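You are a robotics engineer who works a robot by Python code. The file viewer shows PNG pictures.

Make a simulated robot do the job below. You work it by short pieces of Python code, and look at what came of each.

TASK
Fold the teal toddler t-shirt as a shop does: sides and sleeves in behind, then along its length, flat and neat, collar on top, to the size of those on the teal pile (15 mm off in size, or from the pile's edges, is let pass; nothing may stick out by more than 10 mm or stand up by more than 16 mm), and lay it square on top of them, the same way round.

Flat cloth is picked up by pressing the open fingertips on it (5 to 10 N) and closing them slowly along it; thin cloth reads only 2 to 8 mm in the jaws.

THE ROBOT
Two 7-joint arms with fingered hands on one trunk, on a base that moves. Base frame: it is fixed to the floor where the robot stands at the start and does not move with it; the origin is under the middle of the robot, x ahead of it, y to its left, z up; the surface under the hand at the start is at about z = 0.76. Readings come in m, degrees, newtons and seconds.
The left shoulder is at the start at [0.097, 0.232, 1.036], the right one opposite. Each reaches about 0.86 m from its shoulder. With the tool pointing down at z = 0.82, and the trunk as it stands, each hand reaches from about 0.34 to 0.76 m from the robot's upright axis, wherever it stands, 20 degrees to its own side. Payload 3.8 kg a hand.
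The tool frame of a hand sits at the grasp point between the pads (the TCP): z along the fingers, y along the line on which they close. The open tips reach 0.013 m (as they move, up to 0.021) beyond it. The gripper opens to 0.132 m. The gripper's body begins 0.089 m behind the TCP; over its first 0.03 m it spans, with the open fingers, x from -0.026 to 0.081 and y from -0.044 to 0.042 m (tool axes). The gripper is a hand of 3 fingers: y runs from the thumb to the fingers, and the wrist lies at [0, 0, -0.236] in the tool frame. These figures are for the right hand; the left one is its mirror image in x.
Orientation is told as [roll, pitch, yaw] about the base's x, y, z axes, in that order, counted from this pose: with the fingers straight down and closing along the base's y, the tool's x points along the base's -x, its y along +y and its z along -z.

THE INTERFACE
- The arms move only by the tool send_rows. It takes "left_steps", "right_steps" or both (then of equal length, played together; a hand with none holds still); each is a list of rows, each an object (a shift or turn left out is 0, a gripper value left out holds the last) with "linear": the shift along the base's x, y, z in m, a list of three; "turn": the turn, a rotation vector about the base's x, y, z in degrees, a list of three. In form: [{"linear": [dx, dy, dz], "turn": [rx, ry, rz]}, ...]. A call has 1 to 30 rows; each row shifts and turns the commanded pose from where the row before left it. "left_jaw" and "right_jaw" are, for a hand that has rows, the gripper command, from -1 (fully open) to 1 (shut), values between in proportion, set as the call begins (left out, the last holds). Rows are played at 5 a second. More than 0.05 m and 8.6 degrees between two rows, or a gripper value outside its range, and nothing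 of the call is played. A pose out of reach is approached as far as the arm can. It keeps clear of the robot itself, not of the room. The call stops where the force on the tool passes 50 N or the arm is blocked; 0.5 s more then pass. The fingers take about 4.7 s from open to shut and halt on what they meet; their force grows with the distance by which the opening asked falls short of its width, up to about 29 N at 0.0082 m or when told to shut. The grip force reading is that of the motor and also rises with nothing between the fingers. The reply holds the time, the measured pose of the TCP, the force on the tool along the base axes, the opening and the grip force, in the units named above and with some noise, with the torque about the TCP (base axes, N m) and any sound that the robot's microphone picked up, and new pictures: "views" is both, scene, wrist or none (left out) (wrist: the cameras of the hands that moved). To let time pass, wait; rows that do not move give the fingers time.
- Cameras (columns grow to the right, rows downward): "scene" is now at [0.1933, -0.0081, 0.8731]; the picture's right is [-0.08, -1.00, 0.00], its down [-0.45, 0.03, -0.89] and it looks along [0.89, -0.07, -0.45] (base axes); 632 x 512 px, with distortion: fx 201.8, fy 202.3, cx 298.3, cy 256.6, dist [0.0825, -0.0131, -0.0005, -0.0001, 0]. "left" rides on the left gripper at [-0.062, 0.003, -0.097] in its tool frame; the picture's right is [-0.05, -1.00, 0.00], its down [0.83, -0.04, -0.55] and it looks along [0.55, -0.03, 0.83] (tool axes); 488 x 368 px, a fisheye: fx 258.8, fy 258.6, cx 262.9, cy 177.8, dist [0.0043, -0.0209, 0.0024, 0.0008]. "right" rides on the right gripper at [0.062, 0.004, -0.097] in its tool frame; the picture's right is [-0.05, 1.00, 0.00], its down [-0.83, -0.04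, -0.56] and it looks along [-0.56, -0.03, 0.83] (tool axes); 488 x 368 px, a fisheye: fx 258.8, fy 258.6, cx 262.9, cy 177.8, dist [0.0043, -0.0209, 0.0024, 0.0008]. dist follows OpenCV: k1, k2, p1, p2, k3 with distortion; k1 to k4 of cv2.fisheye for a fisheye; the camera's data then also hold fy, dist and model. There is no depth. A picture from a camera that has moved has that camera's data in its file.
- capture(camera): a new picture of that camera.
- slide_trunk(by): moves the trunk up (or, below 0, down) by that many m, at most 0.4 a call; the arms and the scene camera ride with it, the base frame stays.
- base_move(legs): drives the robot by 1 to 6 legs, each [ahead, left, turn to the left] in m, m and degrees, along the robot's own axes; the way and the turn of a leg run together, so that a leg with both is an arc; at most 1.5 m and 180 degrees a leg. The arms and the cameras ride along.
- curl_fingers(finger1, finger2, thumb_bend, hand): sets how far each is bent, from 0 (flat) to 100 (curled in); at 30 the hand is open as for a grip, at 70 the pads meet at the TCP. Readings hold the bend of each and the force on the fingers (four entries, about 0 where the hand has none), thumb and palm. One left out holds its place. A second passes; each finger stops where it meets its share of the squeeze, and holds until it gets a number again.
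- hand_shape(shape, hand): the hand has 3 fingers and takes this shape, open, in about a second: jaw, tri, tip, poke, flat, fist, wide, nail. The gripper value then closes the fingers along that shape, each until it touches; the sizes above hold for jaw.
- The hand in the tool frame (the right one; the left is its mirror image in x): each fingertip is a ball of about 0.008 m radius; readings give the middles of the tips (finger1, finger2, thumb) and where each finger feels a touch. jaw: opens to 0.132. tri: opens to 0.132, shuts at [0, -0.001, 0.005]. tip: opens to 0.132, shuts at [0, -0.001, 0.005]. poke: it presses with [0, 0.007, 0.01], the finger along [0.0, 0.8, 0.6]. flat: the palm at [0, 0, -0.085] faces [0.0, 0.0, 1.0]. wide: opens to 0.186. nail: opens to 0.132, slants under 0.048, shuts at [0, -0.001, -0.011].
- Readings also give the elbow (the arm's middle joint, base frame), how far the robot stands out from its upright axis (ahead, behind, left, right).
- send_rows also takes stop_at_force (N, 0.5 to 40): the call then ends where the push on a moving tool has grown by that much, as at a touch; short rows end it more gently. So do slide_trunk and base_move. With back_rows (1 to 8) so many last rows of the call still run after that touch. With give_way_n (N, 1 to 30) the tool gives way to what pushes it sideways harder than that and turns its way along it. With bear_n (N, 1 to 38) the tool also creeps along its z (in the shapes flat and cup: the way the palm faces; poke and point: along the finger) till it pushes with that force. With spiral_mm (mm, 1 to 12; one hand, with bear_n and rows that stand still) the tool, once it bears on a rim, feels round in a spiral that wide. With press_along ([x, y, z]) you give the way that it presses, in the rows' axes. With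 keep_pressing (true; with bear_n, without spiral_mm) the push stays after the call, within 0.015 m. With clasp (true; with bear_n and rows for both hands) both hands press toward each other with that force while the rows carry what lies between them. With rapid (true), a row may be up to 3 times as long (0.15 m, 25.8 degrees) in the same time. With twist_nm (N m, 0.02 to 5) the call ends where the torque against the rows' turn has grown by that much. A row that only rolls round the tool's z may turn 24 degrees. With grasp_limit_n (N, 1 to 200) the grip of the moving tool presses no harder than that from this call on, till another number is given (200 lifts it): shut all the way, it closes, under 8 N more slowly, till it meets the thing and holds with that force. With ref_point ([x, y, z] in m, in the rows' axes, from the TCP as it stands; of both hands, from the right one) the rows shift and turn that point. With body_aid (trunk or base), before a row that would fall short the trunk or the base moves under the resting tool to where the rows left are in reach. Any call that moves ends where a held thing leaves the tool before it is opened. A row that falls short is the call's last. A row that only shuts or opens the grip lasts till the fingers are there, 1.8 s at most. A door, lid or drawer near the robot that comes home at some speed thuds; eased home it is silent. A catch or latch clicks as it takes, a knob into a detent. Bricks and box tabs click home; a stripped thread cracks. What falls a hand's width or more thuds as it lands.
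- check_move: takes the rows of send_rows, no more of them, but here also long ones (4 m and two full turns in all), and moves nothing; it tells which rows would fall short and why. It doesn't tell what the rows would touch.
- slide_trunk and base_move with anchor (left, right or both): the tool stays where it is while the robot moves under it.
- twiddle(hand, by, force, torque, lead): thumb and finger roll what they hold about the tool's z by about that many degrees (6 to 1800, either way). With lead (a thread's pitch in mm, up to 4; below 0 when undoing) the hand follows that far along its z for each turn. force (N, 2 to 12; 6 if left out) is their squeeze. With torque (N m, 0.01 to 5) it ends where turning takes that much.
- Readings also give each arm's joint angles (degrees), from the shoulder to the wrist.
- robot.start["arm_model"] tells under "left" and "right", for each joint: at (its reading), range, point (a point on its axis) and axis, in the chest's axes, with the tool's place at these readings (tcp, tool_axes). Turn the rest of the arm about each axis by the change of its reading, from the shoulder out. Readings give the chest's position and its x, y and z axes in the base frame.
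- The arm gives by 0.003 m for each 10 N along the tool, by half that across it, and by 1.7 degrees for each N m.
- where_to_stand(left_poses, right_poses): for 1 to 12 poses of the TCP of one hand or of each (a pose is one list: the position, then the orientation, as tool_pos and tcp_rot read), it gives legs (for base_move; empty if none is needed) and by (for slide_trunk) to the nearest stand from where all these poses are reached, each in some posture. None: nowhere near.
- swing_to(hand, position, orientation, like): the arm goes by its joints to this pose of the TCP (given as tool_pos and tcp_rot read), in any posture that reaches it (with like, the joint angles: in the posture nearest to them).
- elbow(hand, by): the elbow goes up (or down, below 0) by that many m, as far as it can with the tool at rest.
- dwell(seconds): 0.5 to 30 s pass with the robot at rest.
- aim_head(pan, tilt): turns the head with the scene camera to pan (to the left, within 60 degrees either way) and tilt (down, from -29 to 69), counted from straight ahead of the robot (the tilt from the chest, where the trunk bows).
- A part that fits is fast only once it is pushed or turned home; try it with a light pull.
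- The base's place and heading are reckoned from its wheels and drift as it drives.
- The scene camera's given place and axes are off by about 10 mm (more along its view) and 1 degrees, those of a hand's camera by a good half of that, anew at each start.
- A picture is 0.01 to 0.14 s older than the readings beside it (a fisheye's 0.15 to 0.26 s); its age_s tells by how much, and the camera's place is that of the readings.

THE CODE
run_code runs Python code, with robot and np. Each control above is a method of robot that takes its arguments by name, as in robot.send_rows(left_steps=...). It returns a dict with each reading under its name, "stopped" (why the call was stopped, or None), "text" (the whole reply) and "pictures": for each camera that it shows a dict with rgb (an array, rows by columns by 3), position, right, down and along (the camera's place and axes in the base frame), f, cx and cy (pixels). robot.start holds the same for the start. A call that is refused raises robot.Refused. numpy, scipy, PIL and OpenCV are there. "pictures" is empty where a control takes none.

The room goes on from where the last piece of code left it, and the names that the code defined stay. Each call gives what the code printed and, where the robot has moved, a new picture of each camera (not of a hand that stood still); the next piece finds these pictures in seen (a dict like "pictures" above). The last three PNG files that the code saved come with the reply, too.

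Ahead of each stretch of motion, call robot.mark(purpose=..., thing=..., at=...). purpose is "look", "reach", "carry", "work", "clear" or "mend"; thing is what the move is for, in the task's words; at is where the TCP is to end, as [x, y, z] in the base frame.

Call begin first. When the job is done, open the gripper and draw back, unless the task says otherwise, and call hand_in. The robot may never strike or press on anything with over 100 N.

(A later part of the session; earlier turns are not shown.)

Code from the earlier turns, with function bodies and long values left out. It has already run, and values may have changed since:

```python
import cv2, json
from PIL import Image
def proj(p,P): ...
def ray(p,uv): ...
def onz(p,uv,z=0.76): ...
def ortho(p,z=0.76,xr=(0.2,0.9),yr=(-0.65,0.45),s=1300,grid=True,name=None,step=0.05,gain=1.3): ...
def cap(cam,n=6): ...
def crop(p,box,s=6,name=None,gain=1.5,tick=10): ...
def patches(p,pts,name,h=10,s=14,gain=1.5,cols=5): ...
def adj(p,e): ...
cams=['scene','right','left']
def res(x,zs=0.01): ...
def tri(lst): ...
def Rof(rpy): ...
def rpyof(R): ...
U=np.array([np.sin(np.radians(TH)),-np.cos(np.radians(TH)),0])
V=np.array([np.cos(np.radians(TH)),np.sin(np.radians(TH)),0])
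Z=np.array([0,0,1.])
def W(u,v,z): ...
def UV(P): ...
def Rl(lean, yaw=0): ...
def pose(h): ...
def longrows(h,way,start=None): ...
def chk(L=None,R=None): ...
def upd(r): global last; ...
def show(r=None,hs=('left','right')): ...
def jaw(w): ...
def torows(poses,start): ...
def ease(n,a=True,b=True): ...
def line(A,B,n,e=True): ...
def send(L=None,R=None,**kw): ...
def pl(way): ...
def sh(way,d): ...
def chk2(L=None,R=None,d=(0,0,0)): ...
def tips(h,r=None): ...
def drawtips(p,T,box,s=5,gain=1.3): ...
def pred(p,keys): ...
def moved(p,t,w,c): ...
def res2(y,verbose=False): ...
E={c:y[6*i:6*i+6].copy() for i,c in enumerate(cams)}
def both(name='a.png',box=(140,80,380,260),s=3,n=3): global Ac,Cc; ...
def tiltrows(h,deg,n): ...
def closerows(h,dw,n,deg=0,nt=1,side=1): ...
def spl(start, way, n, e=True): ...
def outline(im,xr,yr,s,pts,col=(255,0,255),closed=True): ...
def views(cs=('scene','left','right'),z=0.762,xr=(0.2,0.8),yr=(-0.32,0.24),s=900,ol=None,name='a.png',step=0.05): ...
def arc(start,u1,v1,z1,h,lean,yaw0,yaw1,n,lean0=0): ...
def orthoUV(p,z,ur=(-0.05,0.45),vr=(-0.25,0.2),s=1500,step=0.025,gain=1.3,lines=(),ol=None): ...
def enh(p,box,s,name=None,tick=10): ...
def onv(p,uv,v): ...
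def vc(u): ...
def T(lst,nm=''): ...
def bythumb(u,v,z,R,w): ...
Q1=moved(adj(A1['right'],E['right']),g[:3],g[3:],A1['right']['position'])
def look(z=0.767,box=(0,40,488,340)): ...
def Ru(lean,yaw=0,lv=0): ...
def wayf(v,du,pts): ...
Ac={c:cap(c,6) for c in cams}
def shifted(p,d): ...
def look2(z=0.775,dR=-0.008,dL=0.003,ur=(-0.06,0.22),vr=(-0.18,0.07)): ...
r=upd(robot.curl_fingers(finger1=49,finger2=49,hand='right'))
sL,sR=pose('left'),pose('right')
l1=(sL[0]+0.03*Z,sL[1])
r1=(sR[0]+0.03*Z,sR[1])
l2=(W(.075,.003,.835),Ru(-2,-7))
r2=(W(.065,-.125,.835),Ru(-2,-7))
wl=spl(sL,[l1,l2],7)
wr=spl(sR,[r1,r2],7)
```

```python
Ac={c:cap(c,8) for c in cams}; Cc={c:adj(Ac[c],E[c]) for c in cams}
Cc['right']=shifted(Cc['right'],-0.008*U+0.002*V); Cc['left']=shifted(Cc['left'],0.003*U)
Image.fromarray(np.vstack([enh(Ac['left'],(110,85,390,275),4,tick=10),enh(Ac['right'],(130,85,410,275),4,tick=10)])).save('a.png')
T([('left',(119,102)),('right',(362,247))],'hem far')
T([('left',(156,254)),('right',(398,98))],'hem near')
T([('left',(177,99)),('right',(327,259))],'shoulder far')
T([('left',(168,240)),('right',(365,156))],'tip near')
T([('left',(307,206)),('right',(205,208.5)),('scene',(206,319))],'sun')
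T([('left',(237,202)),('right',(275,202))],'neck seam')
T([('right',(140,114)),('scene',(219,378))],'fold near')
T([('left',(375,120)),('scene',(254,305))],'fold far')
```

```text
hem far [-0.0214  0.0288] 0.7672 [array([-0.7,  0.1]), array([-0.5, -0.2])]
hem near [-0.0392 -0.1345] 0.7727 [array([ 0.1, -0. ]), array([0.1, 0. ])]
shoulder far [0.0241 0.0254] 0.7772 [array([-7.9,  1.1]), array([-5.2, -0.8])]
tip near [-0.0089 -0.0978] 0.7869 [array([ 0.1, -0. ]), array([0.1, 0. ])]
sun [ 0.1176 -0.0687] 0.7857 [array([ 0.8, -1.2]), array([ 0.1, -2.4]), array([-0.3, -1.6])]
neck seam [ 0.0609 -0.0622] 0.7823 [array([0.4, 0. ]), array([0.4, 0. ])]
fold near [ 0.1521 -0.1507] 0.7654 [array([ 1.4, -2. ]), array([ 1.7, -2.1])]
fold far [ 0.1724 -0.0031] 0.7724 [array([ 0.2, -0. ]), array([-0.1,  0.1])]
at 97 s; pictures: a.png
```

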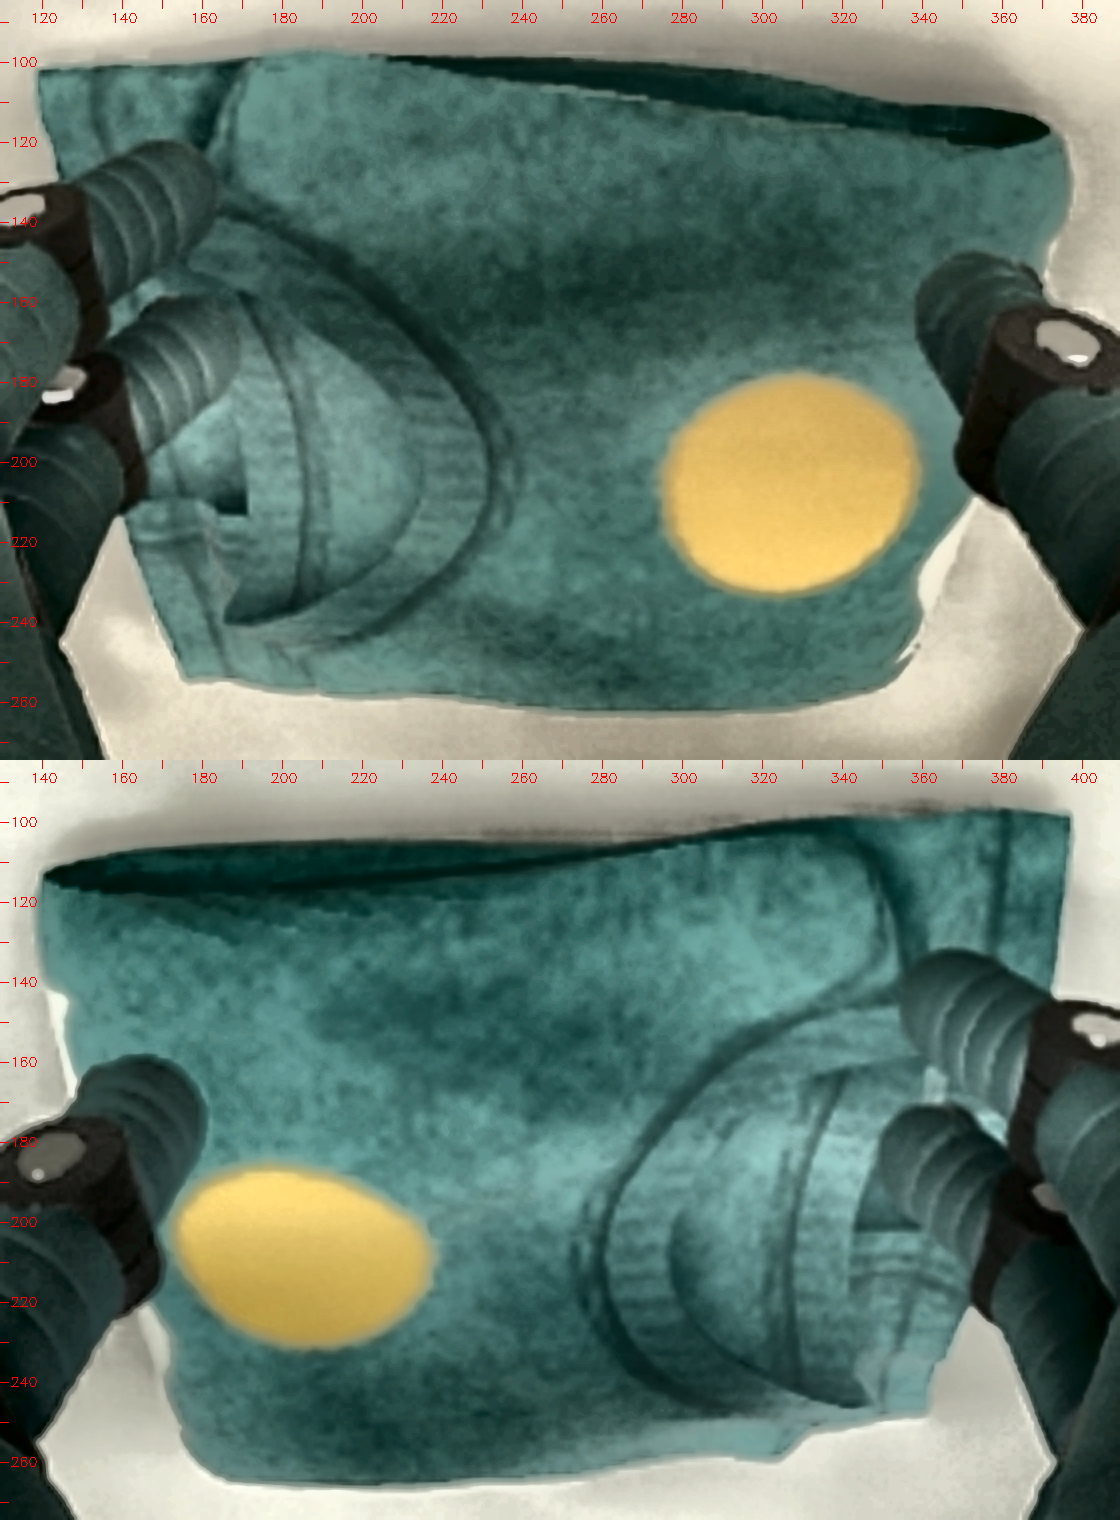

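```python
def sunpts(p,box):
    x0,y0,x1,y1=box; s=6
    im=cv2.resize(p['rgb'][y0:y1,x0:x1].astype(np.float32),None,fx=s,fy=s,interpolation=cv2.INTER_CUBIC)
    f=(im[...,0]-im[...,2]); t=0.5*(np.percentile(f,99)+np.percentile(f,15))
    cs,_=cv2.findContours((f>t).astype(np.uint8),cv2.RETR_EXTERNAL,cv2.CHAIN_APPROX_NONE)
    c=max(cs,key=cv2.contourArea)[:,0,:]
    return (c+0.5)/s-0.5+[x0,y0]
def sunfit(p,box,z):
    P=UV(onz(p,sunpts(p,box),z)); (cx,cy),(a,b),an=cv2.fitEllipse((P*1000).astype(np.float32)); return np.round([cx,cy,a,b,an],1)
print('mine L',sunfit(Cc['left'],(268,170,345,240),0.786)); print('mine R',sunfit(Cc['right'],(168,180,245,238),0.786))
print('pile Q1',sunfit(Q1,(165,234,198,257),0.792))
T([('left',(274,205)),('right',(238,211))],'sun collar side'); T([('left',(339,203)),('right',(172,201))],'sun fold side')
T([('left',(309,177.5)),('right',(207,231.5))],'sun far'); T([('left',(304,233)),('right',(200,186))],'sun near')
enh(Ac['right'],(0,222,90,320),10,'a.png'); enh(Ac['scene'],(370,255,530,315),9,'b.png');
```

```text
mine L [117.4 -72.2  52.4  58.1  14. ]
mine R [119.7 -64.9  48.3  53.1  85. ]
pile Q1 [574.4 108.1  51.9  55.2 109. ]
sun collar side [ 0.0904 -0.0629] 0.7891 [array([0.5, 0.1]), array([ 0.5, -0.1])]
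sun fold side [ 0.1466 -0.0742] 0.7813 [array([0.7, 0.2]), array([ 0.7, -0.2])]
sun far [ 0.1205 -0.0418] 0.7877 [array([4.3, 1.1]), array([ 3.7, -0.7])]
sun near [ 0.1132 -0.0935] 0.7928 [array([-1. , -0.2]), array([-1.1,  0.2])]
at 97 s; pictures: a.png, b.png
```

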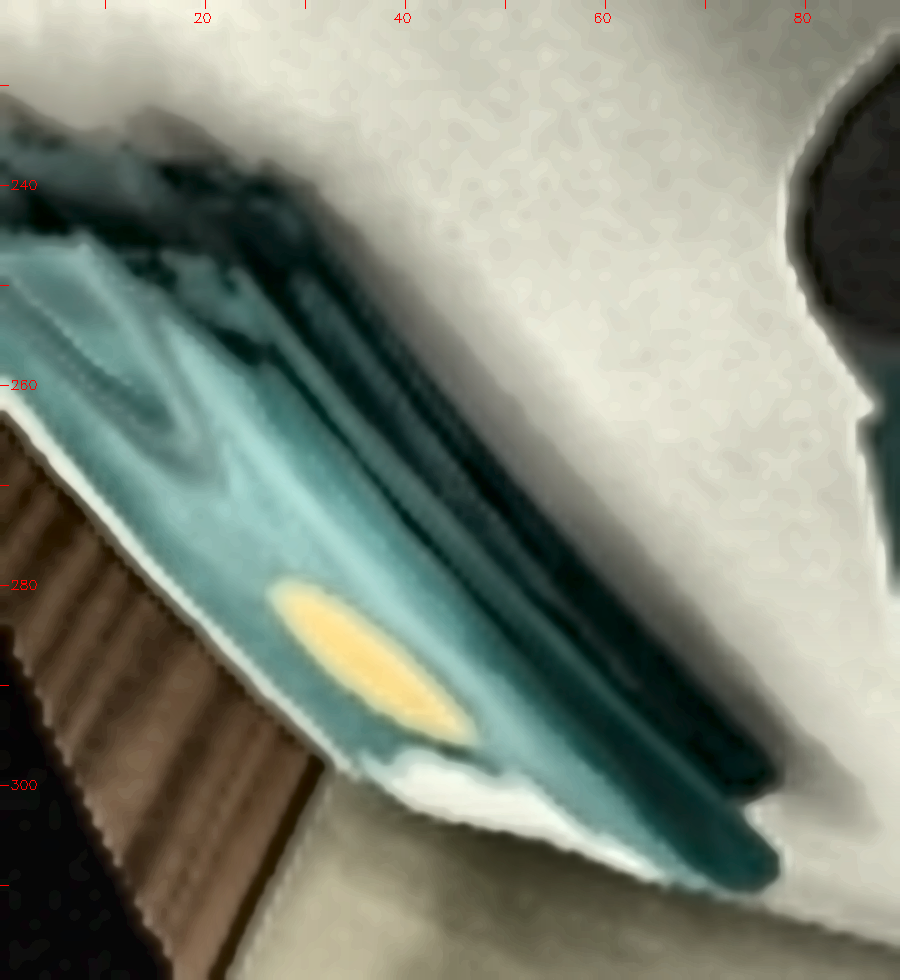

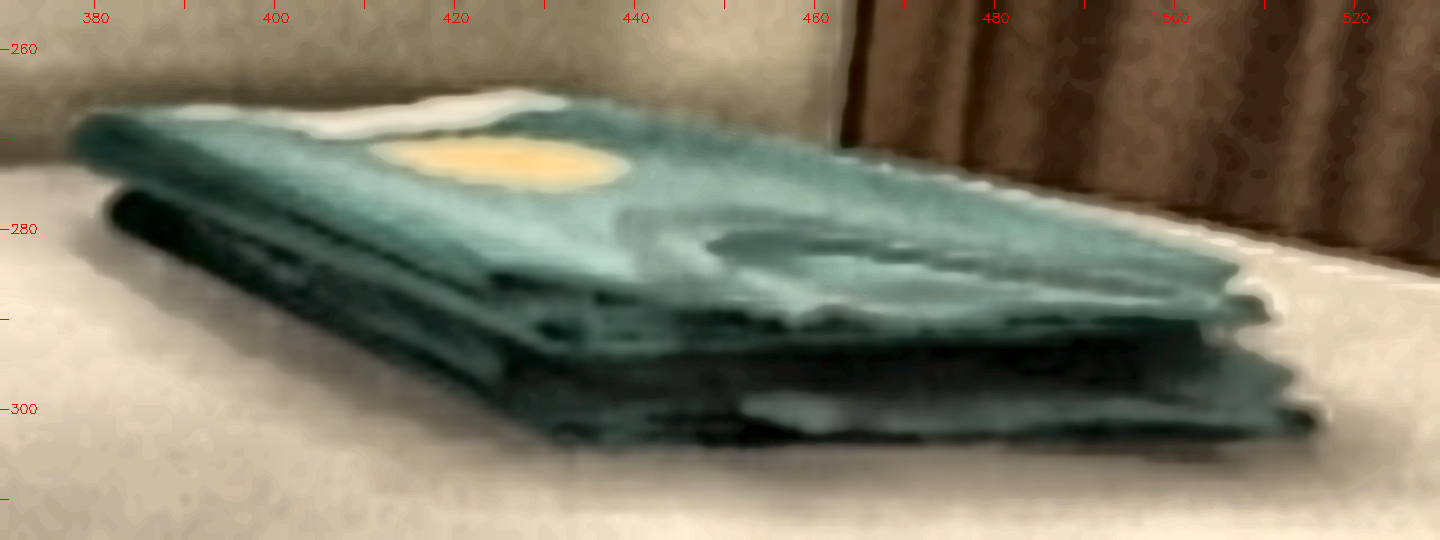

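```python
ang=-7.1; Hc=np.array([-0.030,-0.053])
def PK(a,b,z,off=(0,0)):
    c,s=np.cos(np.radians(ang)),np.sin(np.radians(ang))
    return W(Hc[0]+a*c-b*s-off[0],Hc[1]+a*s+b*c-off[1],z)
oL=(0.003,0); oR=(-0.008,0.002)
sL,sR=pose('left'),pose('right')
hL=(PK(-.001,0,.812,oL),Ru(0,78)); hR=(PK(.174,0,.822,oR),Ru(0,83))
wl=spl(sL,[(W(.01,-.005,.835),Ru(-2,25)),hL],15); wr=spl(sR,[(W(.125,-.118,.838),Ru(0,30)),hR],15)
chk2(wl,wr)
robot.mark(purpose='reach',thing='hem and fold of the teal t-shirt',at=[float(a) for a in hR[0]])
send(wl,wr,left_jaw=jaw(0.117),right_jaw=jaw(0.07)); show()
look2(0.772)
crop(Ac['scene'],(0,240,300,420),5,'c.png',gain=1.9);
```

```text
every row is in reach
Traceback (most recent call last):
  File "code69", line 12, in <module>
    send(wl,wr,left_jaw=jaw(0.117),right_jaw=jaw(0.07)); show()
    ~~~~^^^^^^^^^^^^^^^^^^^^^^^^^^^^^^^^^^^^^^^^^^^^^^^
  File "code8", line 30, in send
    return upd(robot.send_rows(**kw))
               ~~~~~~~~~~~~~~~^^^^^^
Refused: row 9 steps farther than a row can; nothing moved
at 97 s; pictures: scene
```

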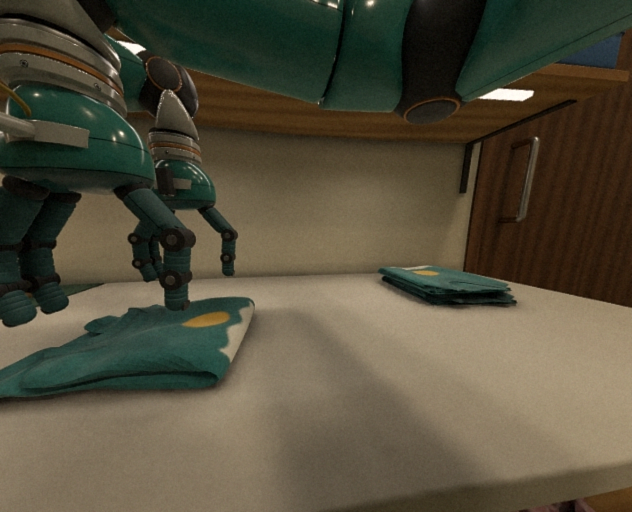

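```python
import inspect
print(hL,hR,oL,oR,ang,Hc)
print(pose('left'),pose('right'))
```

```text
(array([0.43746464, 0.18944853, 0.812     ]), array([[-0.12533323, -0.9921147 ,  0.        ],
       [-0.9921147 ,  0.12533323,  0.        ],
       [ 0.        ,  0.        , -1.        ]])) (array([0.42936905, 0.00346074, 0.822     ]), array([[-0.03838781, -0.99926292,  0.        ],
       [-0.99926292,  0.03838781,  0.        ],
       [ 0.        ,  0.        , -1.        ]])) (0.003, 0) (-0.008, 0.002) -7.1 [-0.03  -0.053]
(array([0.5027, 0.0853, 0.8345]), array([[-0.99922487,  0.03868156,  0.00730758],
       [ 0.03838635,  0.99857953, -0.03695147],
       [-0.00872654, -0.03664231, -0.99929034]])) (array([0.3742, 0.0842, 0.8348]), array([[-0.99932231,  0.03674692,  0.0021432 ],
       [ 0.03664349,  0.99865255, -0.03674692],
       [-0.00349065, -0.03664349, -0.99932231]]))
at 97 s; pictures: none, as the robot has not moved
```

```python
look2(z=0.78)
p=cap('scene',3); Image.fromarray(cv2.resize(enh(p['rgb']) if False else p['rgb'],None,fx=2,fy=2,interpolation=cv2.INTER_CUBIC)).save('c.png')
```

```text
at 97 s; pictures: b.png, a.png, c.png
```

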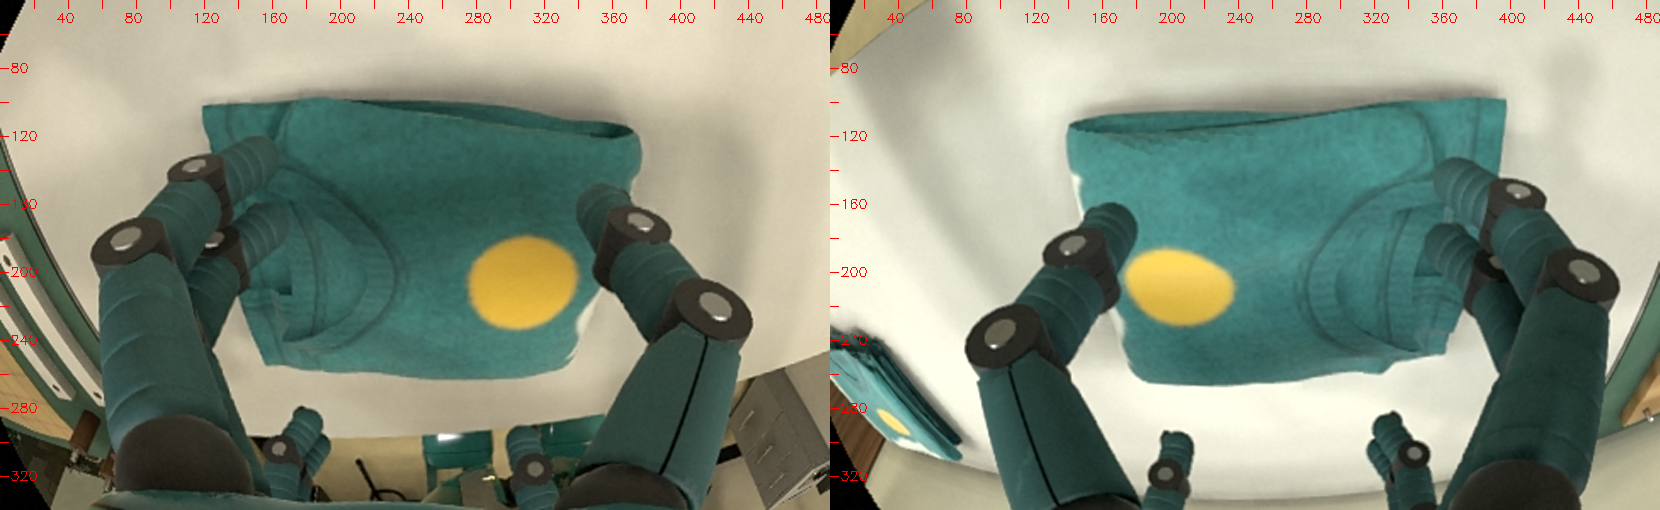

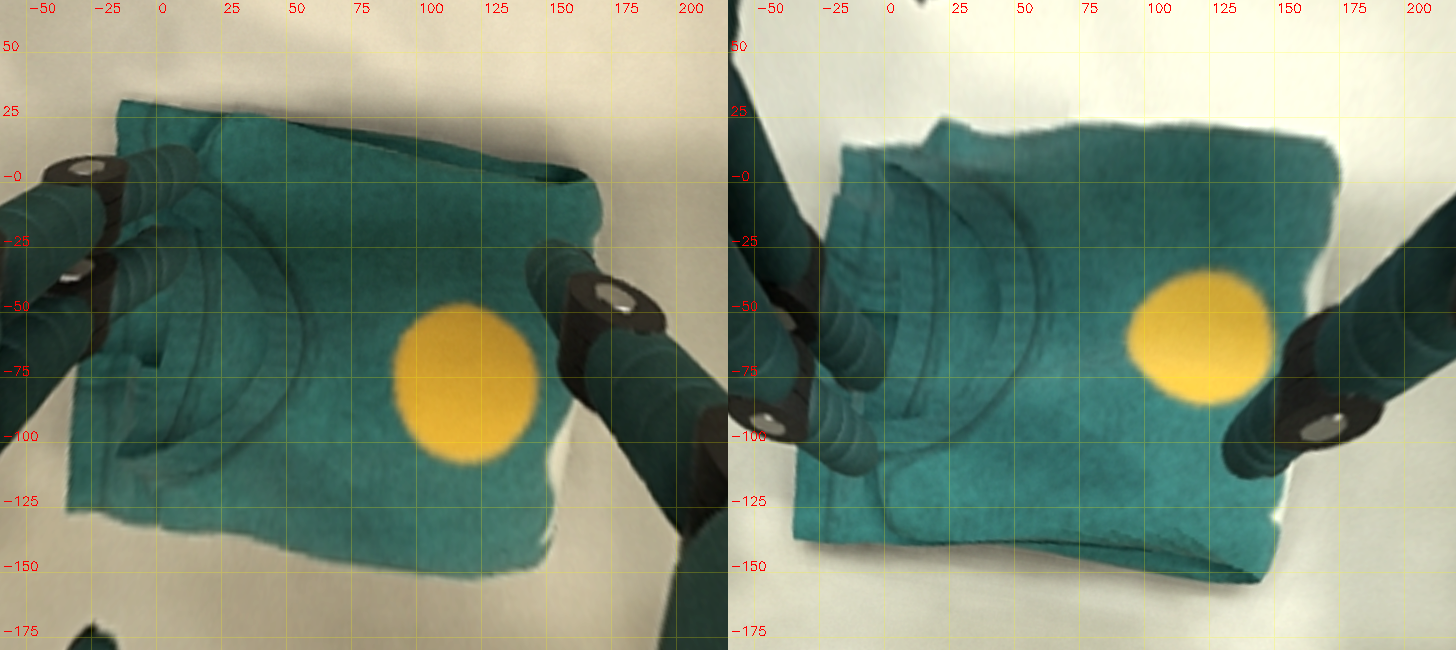

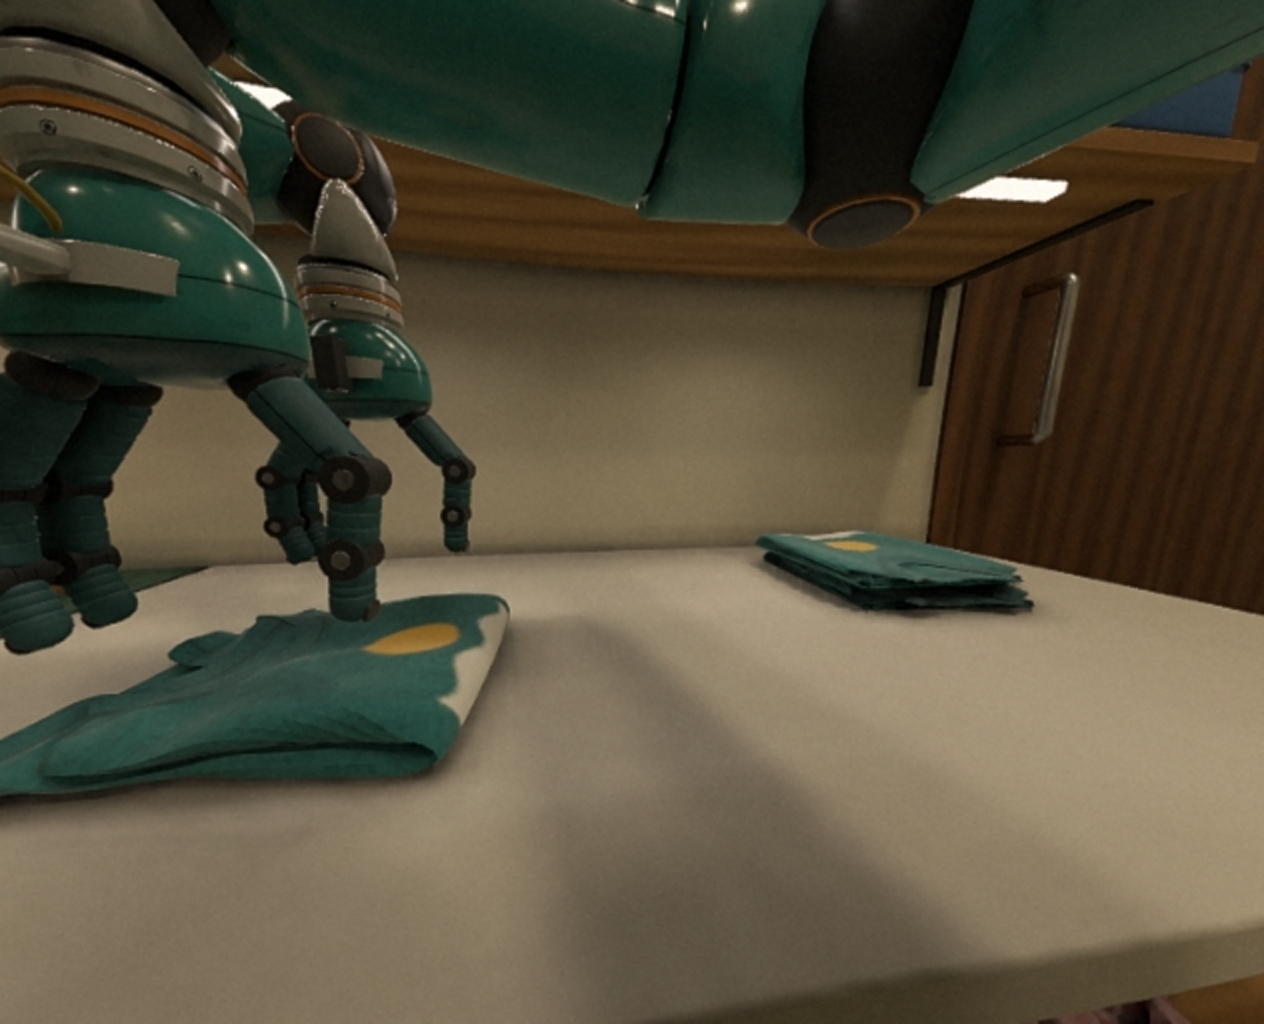

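```python
robot.mark(purpose='reach',thing='teal toddler t-shirt (hem and fold)',at=[float(a) for a in hR[0]])
n=12
def path2(start,via,end,n):
    # position on a smooth curve, orientation turned evenly
    P=spl(start,[via,end],n); Q=line(start,end,n)
    return [(p[0],q[1]) for p,q in zip(P,Q)]
for n in (14,16,18,20):
    L=path2(pose('left'),(W(.01,-.005,.835),None or hL[1]),hL,n)
    Rr=path2(pose('right'),(W(.125,-.118,.838),hR[1]),hR,n)
    mx=max(np.linalg.norm(r['turn']) for r in torows(L,pose('left'))+torows(Rr,pose('right')))
    print(n,mx)
    if mx<8.5: break
r=send(L,Rr,left_jaw=jaw(0.117),right_jaw=jaw(0.07)); show(r)
look2(z=0.775)
```

```text
14 8.213983502795838
t 100.0 stopped None
left [0.4374, 0.19, 0.8123] uv [-0.0345 -0.0529] [-0.1, 0.1, 82.8] F [0.2, -0.2, -0.2] w 0.1163 g 0.0 
   ff [0.0, 0.0, 0.0, 0.1, 0.1, 0.0] tips [[-0.0119, 0.067, 0.0048], [0.0121, 0.0664, 0.0063], [-0.0003, -0.0682, 0.0037]] 
   q [116.5, 83.8, -83.4, 119.5, -82.2, 80.6, 54.0] elb [0.27, 0.4349, 1.0921]
right [0.4286, 0.0037, 0.8219] uv [ 0.1504 -0.0773] [0.3, 0.1, 87.4] F [-0.4, 0.3, 0.3] w 0.0695 g 0.0 
   ff [0.0, 0.0, 0.0, 0.0, 0.0, 0.0] tips [[0.0128, 0.0429, 0.0047], [-0.0118, 0.0429, 0.0058], [-0.0002, -0.042, 0.0046]] 
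   q [117.1, 32.0, -69.0, 96.0, 90.1, -95.6, -88.1] elb [0.3968, -0.292, 1.029]
at 100 s; pictures: scene, right, left, b.png, a.png
```

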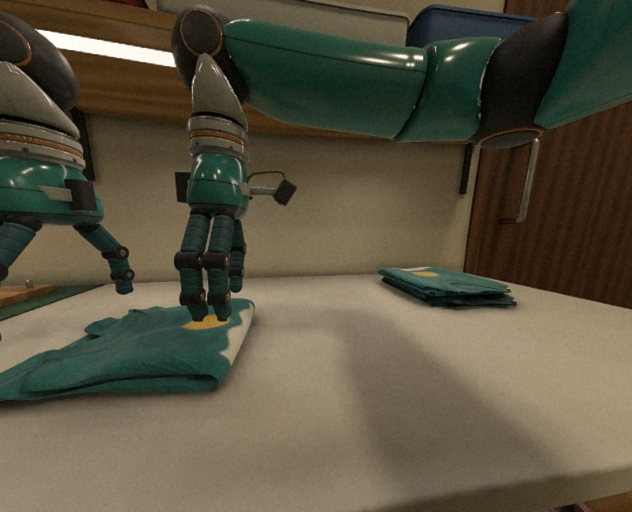

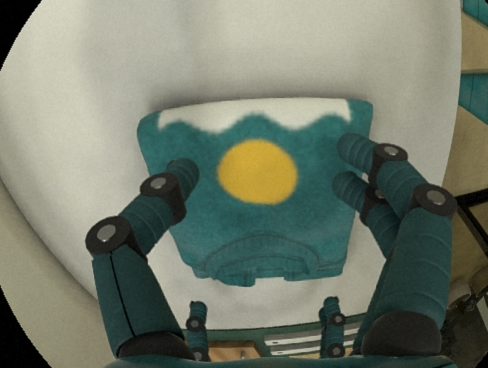

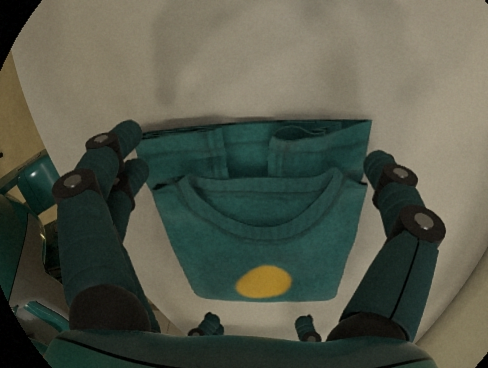

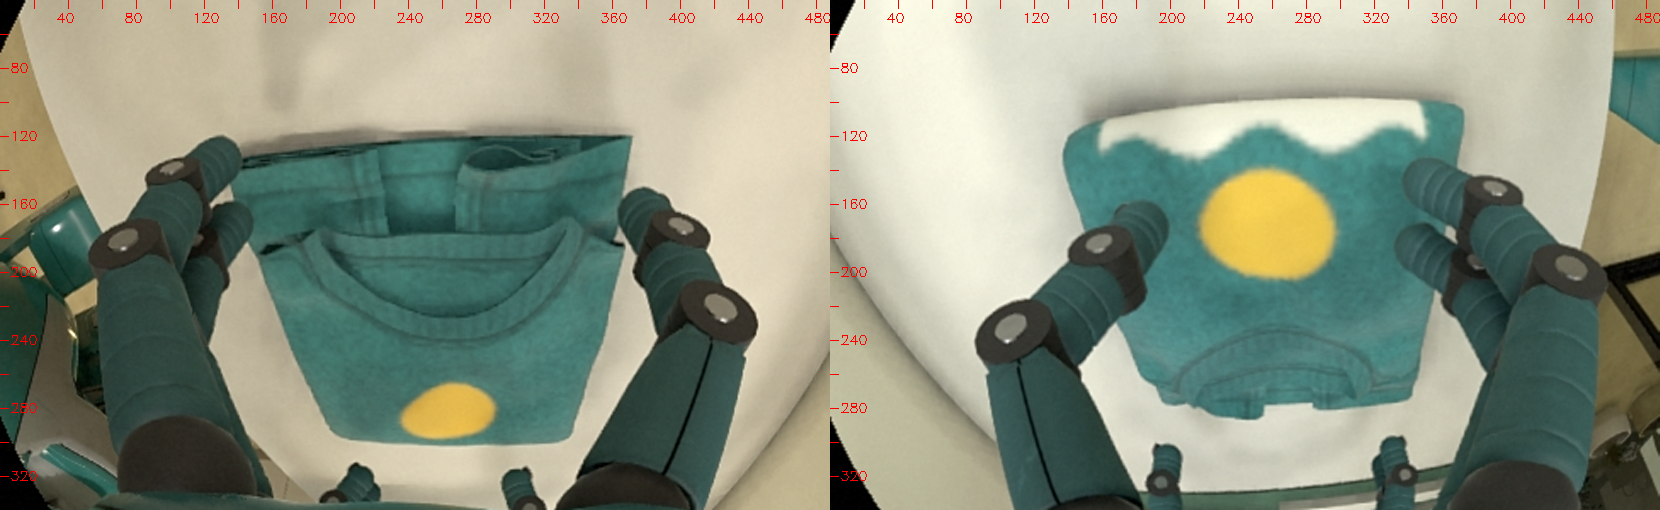

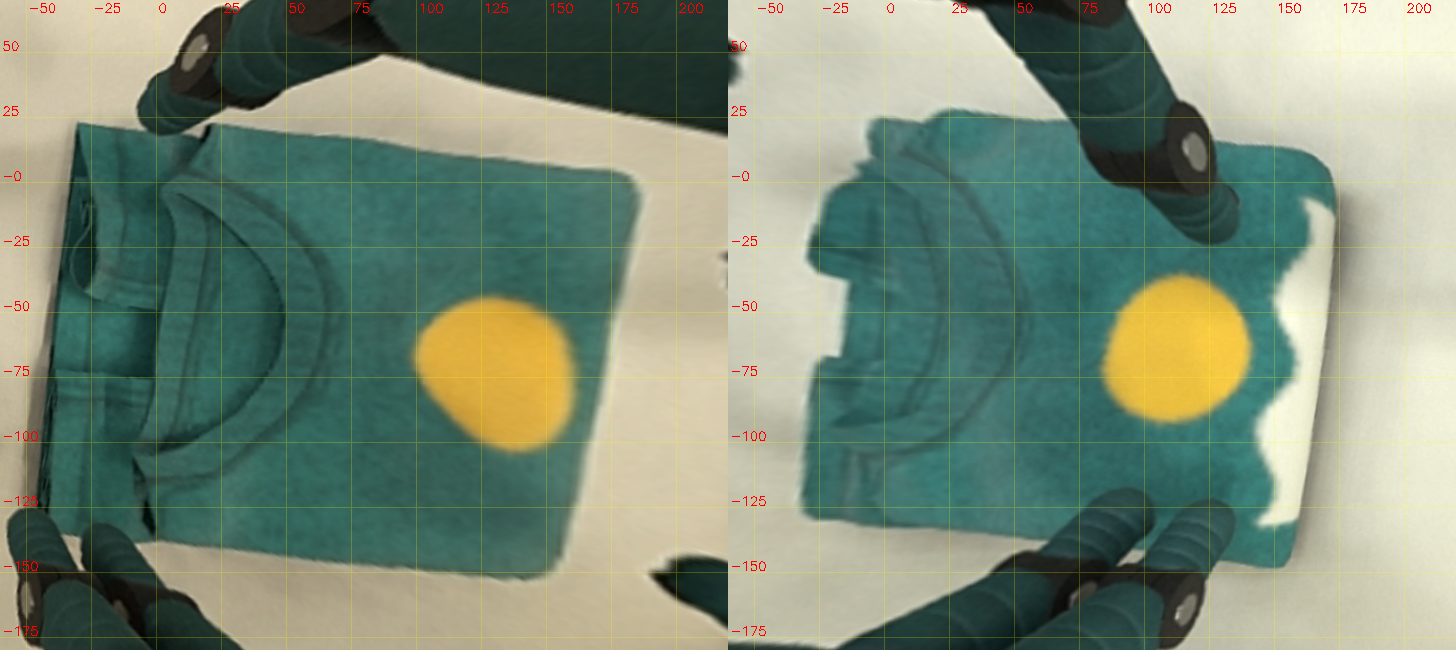

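```python
Image.fromarray(crop(Ac['left'],(120,100,390,260),5.5,gain=1.7,tick=10)).save('a.png')
Image.fromarray(crop(Ac['right'],(130,85,390,300),5,gain=1.2,tick=10)).save('b.png')
p=cap('scene',6); S0=p
Image.fromarray(crop(p,(0,270,280,420),5,gain=1.8,tick=10)).save('c.png')
print(UV(tips('left')),UV(tips('right')))
```

```text
[[-0.06010714 -0.1159499 ]
 [-0.03650378 -0.12035087]
 [-0.02065371  0.01388229]] [[ 0.15753567 -0.12146909]
 [ 0.13314176 -0.11830668]
 [ 0.15557923 -0.03560258]]
at 100 s; pictures: a.png, b.png, c.png
```

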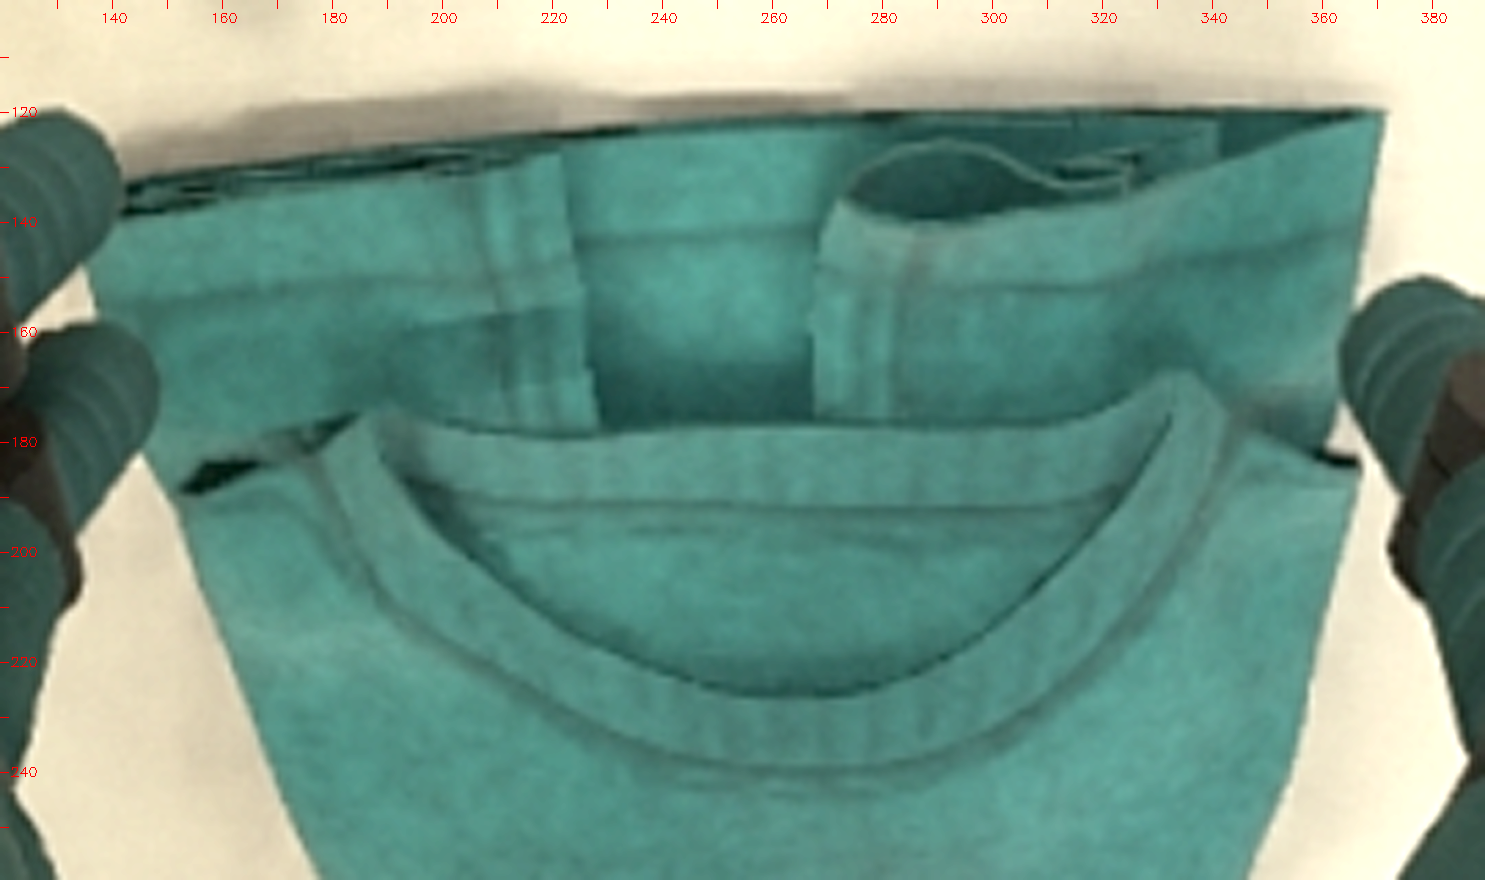

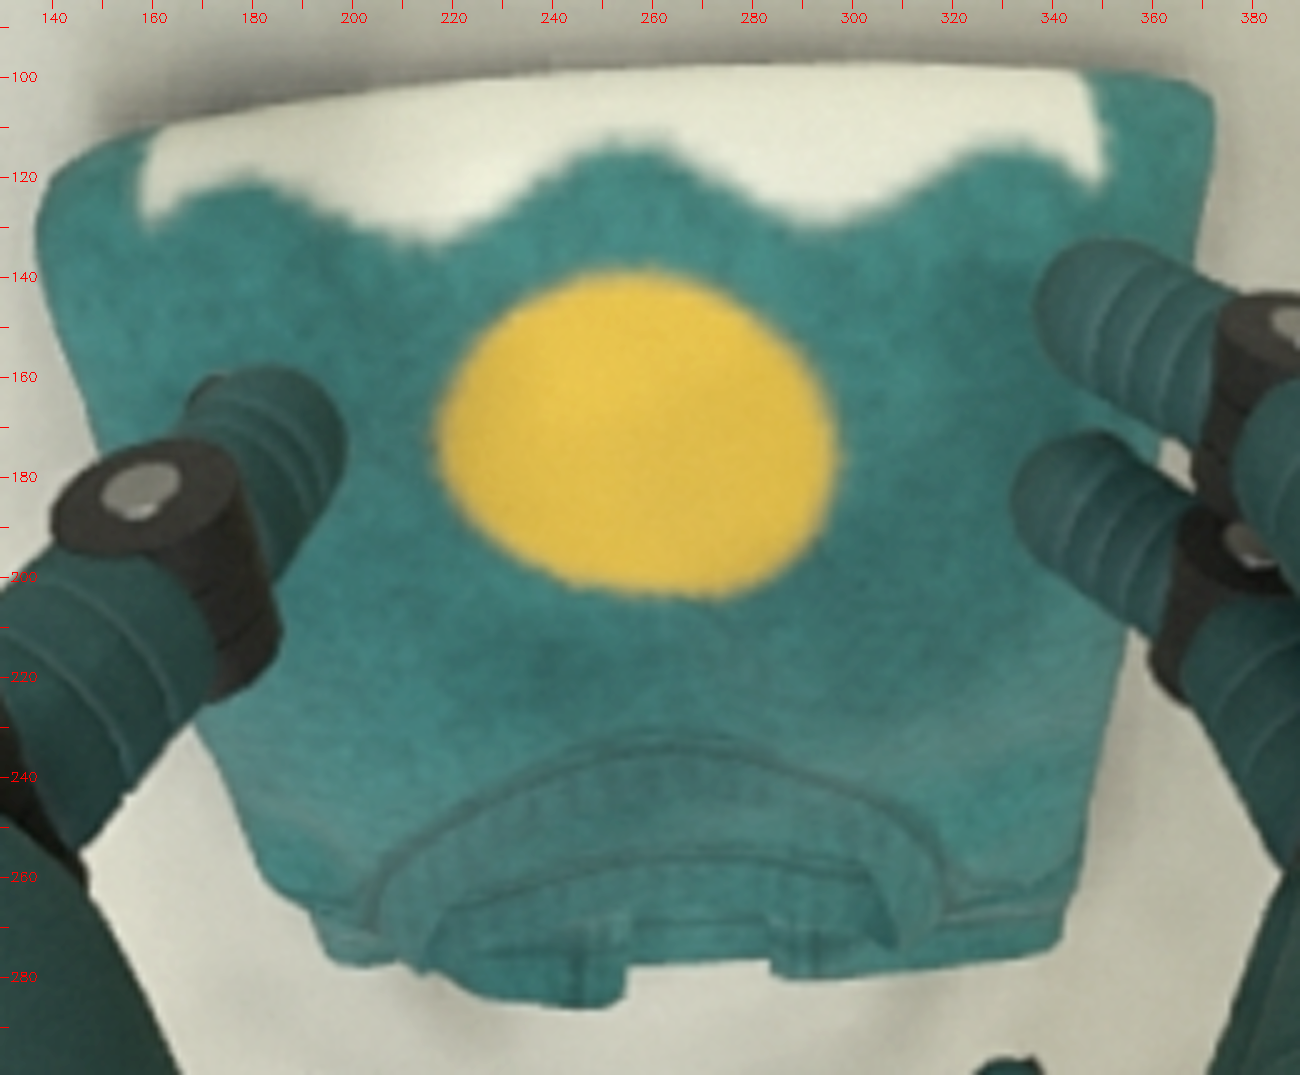

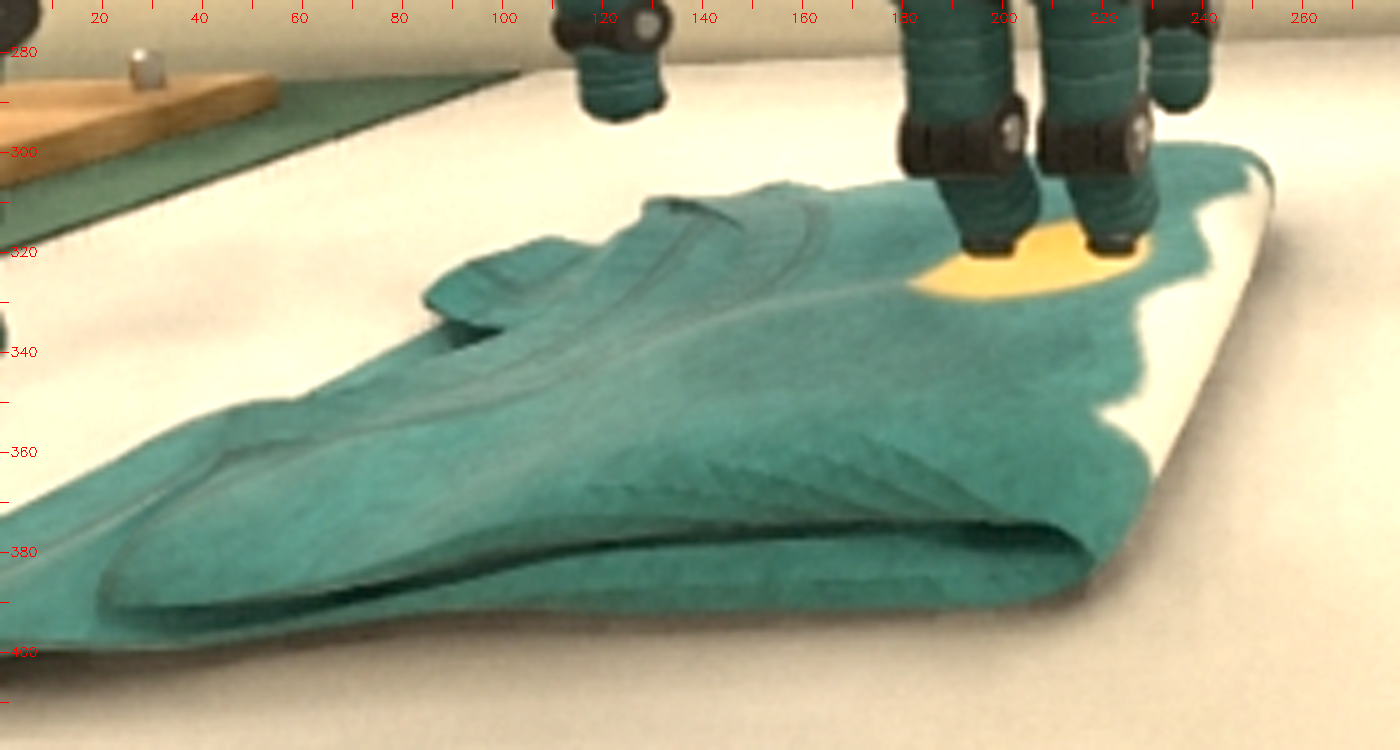

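```python
Cc={c:adj(Ac[c],E[c]) for c in cams}
print('table-plane corners')
for nm,c,uv in [('hem far L','left',(371.5,119.5)),('hem mid L','left',(260,121)),('hem near-ish L','left',(143,132))]:
    print(nm,np.round(UV(onz(Cc[c],np.array([uv]),0.7615))[0],4))
for nm,c,uv in [('hem far R','right',(196,277.5)),('hem near R','right',(341.5,273.5)),('hem mid R','right',(268,277))]:
    print(nm,np.round(UV(onz(Cc[c],np.array([uv]),0.7625))[0],4))
T([('left',(371.5,119.5)),('right',(196,277.5))],'hem far')
T([('left',(272,137)),('right',(254,284))],'far flap corner')
T([('left',(221,128)),('right',(284,279.5))],'near flap corner')
T([('left',(333,175)),('right',(218,267))],'collar inner far')
T([('left',(189,179)),('right',(308,274))],'collar inner near')
T([('left',(263,226)),('right',(262,255))],'collar inner low')
T([('left',(263,239)),('right',(262,234))],'collar seam low')
T([('left',(263,281)),('right',(257,171))],'sun')
for z in (0.78,0.785,0.79):
    print(z,sunfit(Cc['left'],(225,255,300,305),z),sunfit(Cc['right'],(205,130,305,215),z))
for z in (0.765,0.77,0.775):
    print(z,np.round(UV(onz(Cc['right'],np.array([(162,110),(210,102),(260,98),(310,97),(347,98.5),(371,104),(140,121)]),z)),4).tolist())
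Image.fromarray(np.vstack([drawtips(Cc['left'],tips('right'),(170,300,350,345),6,1.6),drawtips(Cc['right'],tips('left'),(170,285,350,330),6,1.3)])).save('a.png')
```

```text
table-plane corners
hem far L [-0.0275  0.0286]
hem mid L [-0.0365 -0.0486]
hem near-ish L [-0.0449 -0.1323]
hem far R [-0.0145  0.0318]
hem near R [-0.0411 -0.1351]
hem mid R [-0.0253 -0.0507]
hem far [-0.0238  0.034 ] 0.7551 [array([3.3, 0.7]), array([ 2. , -0.7])]
far flap corner [-0.0266 -0.0384] 0.7695 [array([6. , 0.2]), array([ 3.5, -0.2])]
near flap corner [-0.0361 -0.0713] 0.7625 [array([ 5.4, -0.4]), array([3.2, 0.3])]
collar inner far [ 0.01   -0.0028] 0.7679 [array([-0.8, -0.1]), array([-0.5,  0.1])]
collar inner near [-0.0098 -0.0985] 0.7775 [array([ 5.6, -0.9]), array([3.7, 0.8])]
collar inner low [ 0.0391 -0.057 ] 0.7814 [array([ 2.4, -0. ]), array([ 2.1, -0.1])]
collar seam low [ 0.06   -0.0606] 0.7753 [array([ 1.9, -0. ]), array([ 1.9, -0.1])]
sun [ 0.1235 -0.0696] 0.7754 [array([2.8, 0. ]), array([ 4. , -0.1])]
0.78 [120.8 -71.6  51.3  62.1  51.3] [123.9 -67.3  50.6  56.  135.4]
0.785 [113.  -70.4  49.5  59.9  51.3] [127.1 -67.9  48.9  54.1 135.4]
0.79 [105.3 -69.2  47.7  57.7  51.3] [130.4 -68.6  47.2  52.2 135.4]
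0.765 [[0.1788, -0.0105], [0.1763, -0.0451], [0.1724, -0.0778], [0.1679, -0.1102], [0.1636, -0.1356], [0.1577, -0.1533], [0.1752, 0.0092]]
0.77 [[0.18, -0.0128], [0.1777, -0.0464], [0.1739, -0.0781], [0.1695, -0.1095], [0.1654, -0.134], [0.1597, -0.1512], [0.1766, 0.0063]]
0.775 [[0.1813, -0.0151], [0.179, -0.0476], [0.1754, -0.0783], [0.1711, -0.1087], [0.1671, -0.1325], [0.1616, -0.1492], [0.178, 0.0033]]
at 100 s; pictures: a.png
```

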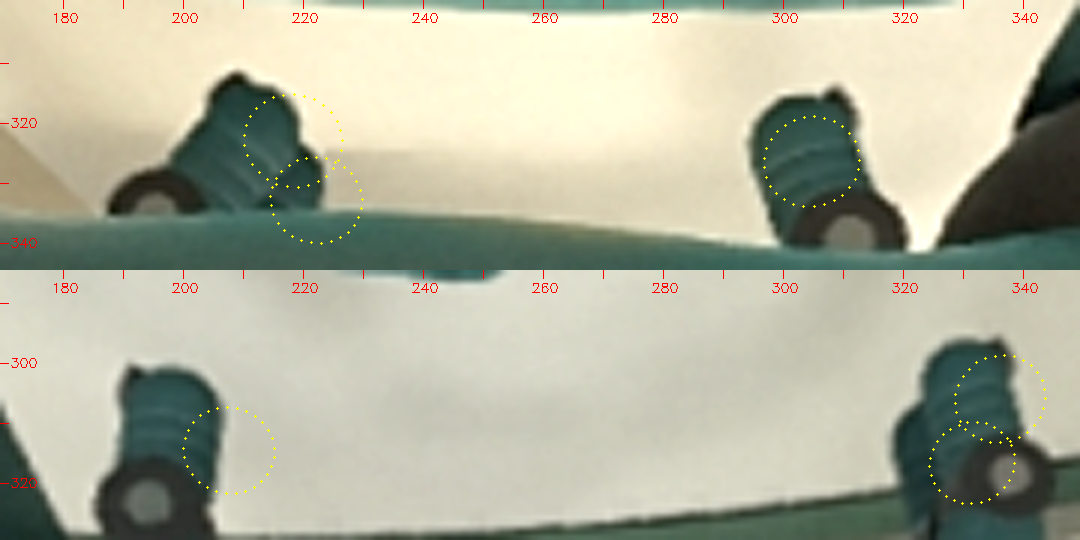

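```python
pL,RL_=pose('left'); pR,RR_=pose('right')
AX=np.cos(np.radians(ang))*U+np.sin(np.radians(ang))*V   # package axis, hem -> fold
BX=np.cross(Z,AX)
tL=pL-0.002*AX; tL[2]=0.7775
tR=pR+0.001*AX; tR[2]=0.792
robot.mark(purpose='reach',thing='teal toddler t-shirt (pin the hem, touch the fold)',at=[float(a) for a in tR])
r=send(line(pose('left'),(tL,RL_),6)+[(tL,RL_)],line(pose('right'),(tR,RR_),6)+[(tR,RR_)]); show(r)
both('b.png',box=(60,60,440,340),s=2.2,n=4)
p=cap('scene',4); Image.fromarray(crop(p,(0,270,280,420),5,gain=1.8,tick=10)).save('c.png')
```

```text
t 101.8 stopped None
left [0.4372, 0.1916, 0.7779] uv [-0.0362 -0.053 ] [0.0, 0.1, 82.7] F [0.3, -0.3, 0.8] w 0.116 g 0.1 
   ff [0.0, 0.0, 0.0, 0.0, 0.1, 0.0] tips [[-0.0119, 0.067, 0.0048], [0.0115, 0.0661, 0.0053], [-0.0003, -0.0682, 0.0037]] 
   q [112.5, 82.7, -84.7, 119.5, -86.2, 77.1, 54.5] elb [0.274, 0.434, 1.078]
right [0.4291, 0.0028, 0.7924] uv [ 0.1513 -0.0768] [0.3, 0.1, 87.9] F [-0.2, 0.3, 0.5] w 0.0695 g 0.1 
   ff [0.0, 0.1, 0.0, 0.0, 0.0, 0.1] tips [[0.0128, 0.0429, 0.0047], [-0.0118, 0.0429, 0.0058], [-0.0002, -0.042, 0.0046]] 
   q [114.3, 31.6, -70.7, 96.2, 87.1, -93.5, -88.8] elb [0.396, -0.2931, 1.0119]
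at 102 s; pictures: scene, right, left, b.png, c.png
```

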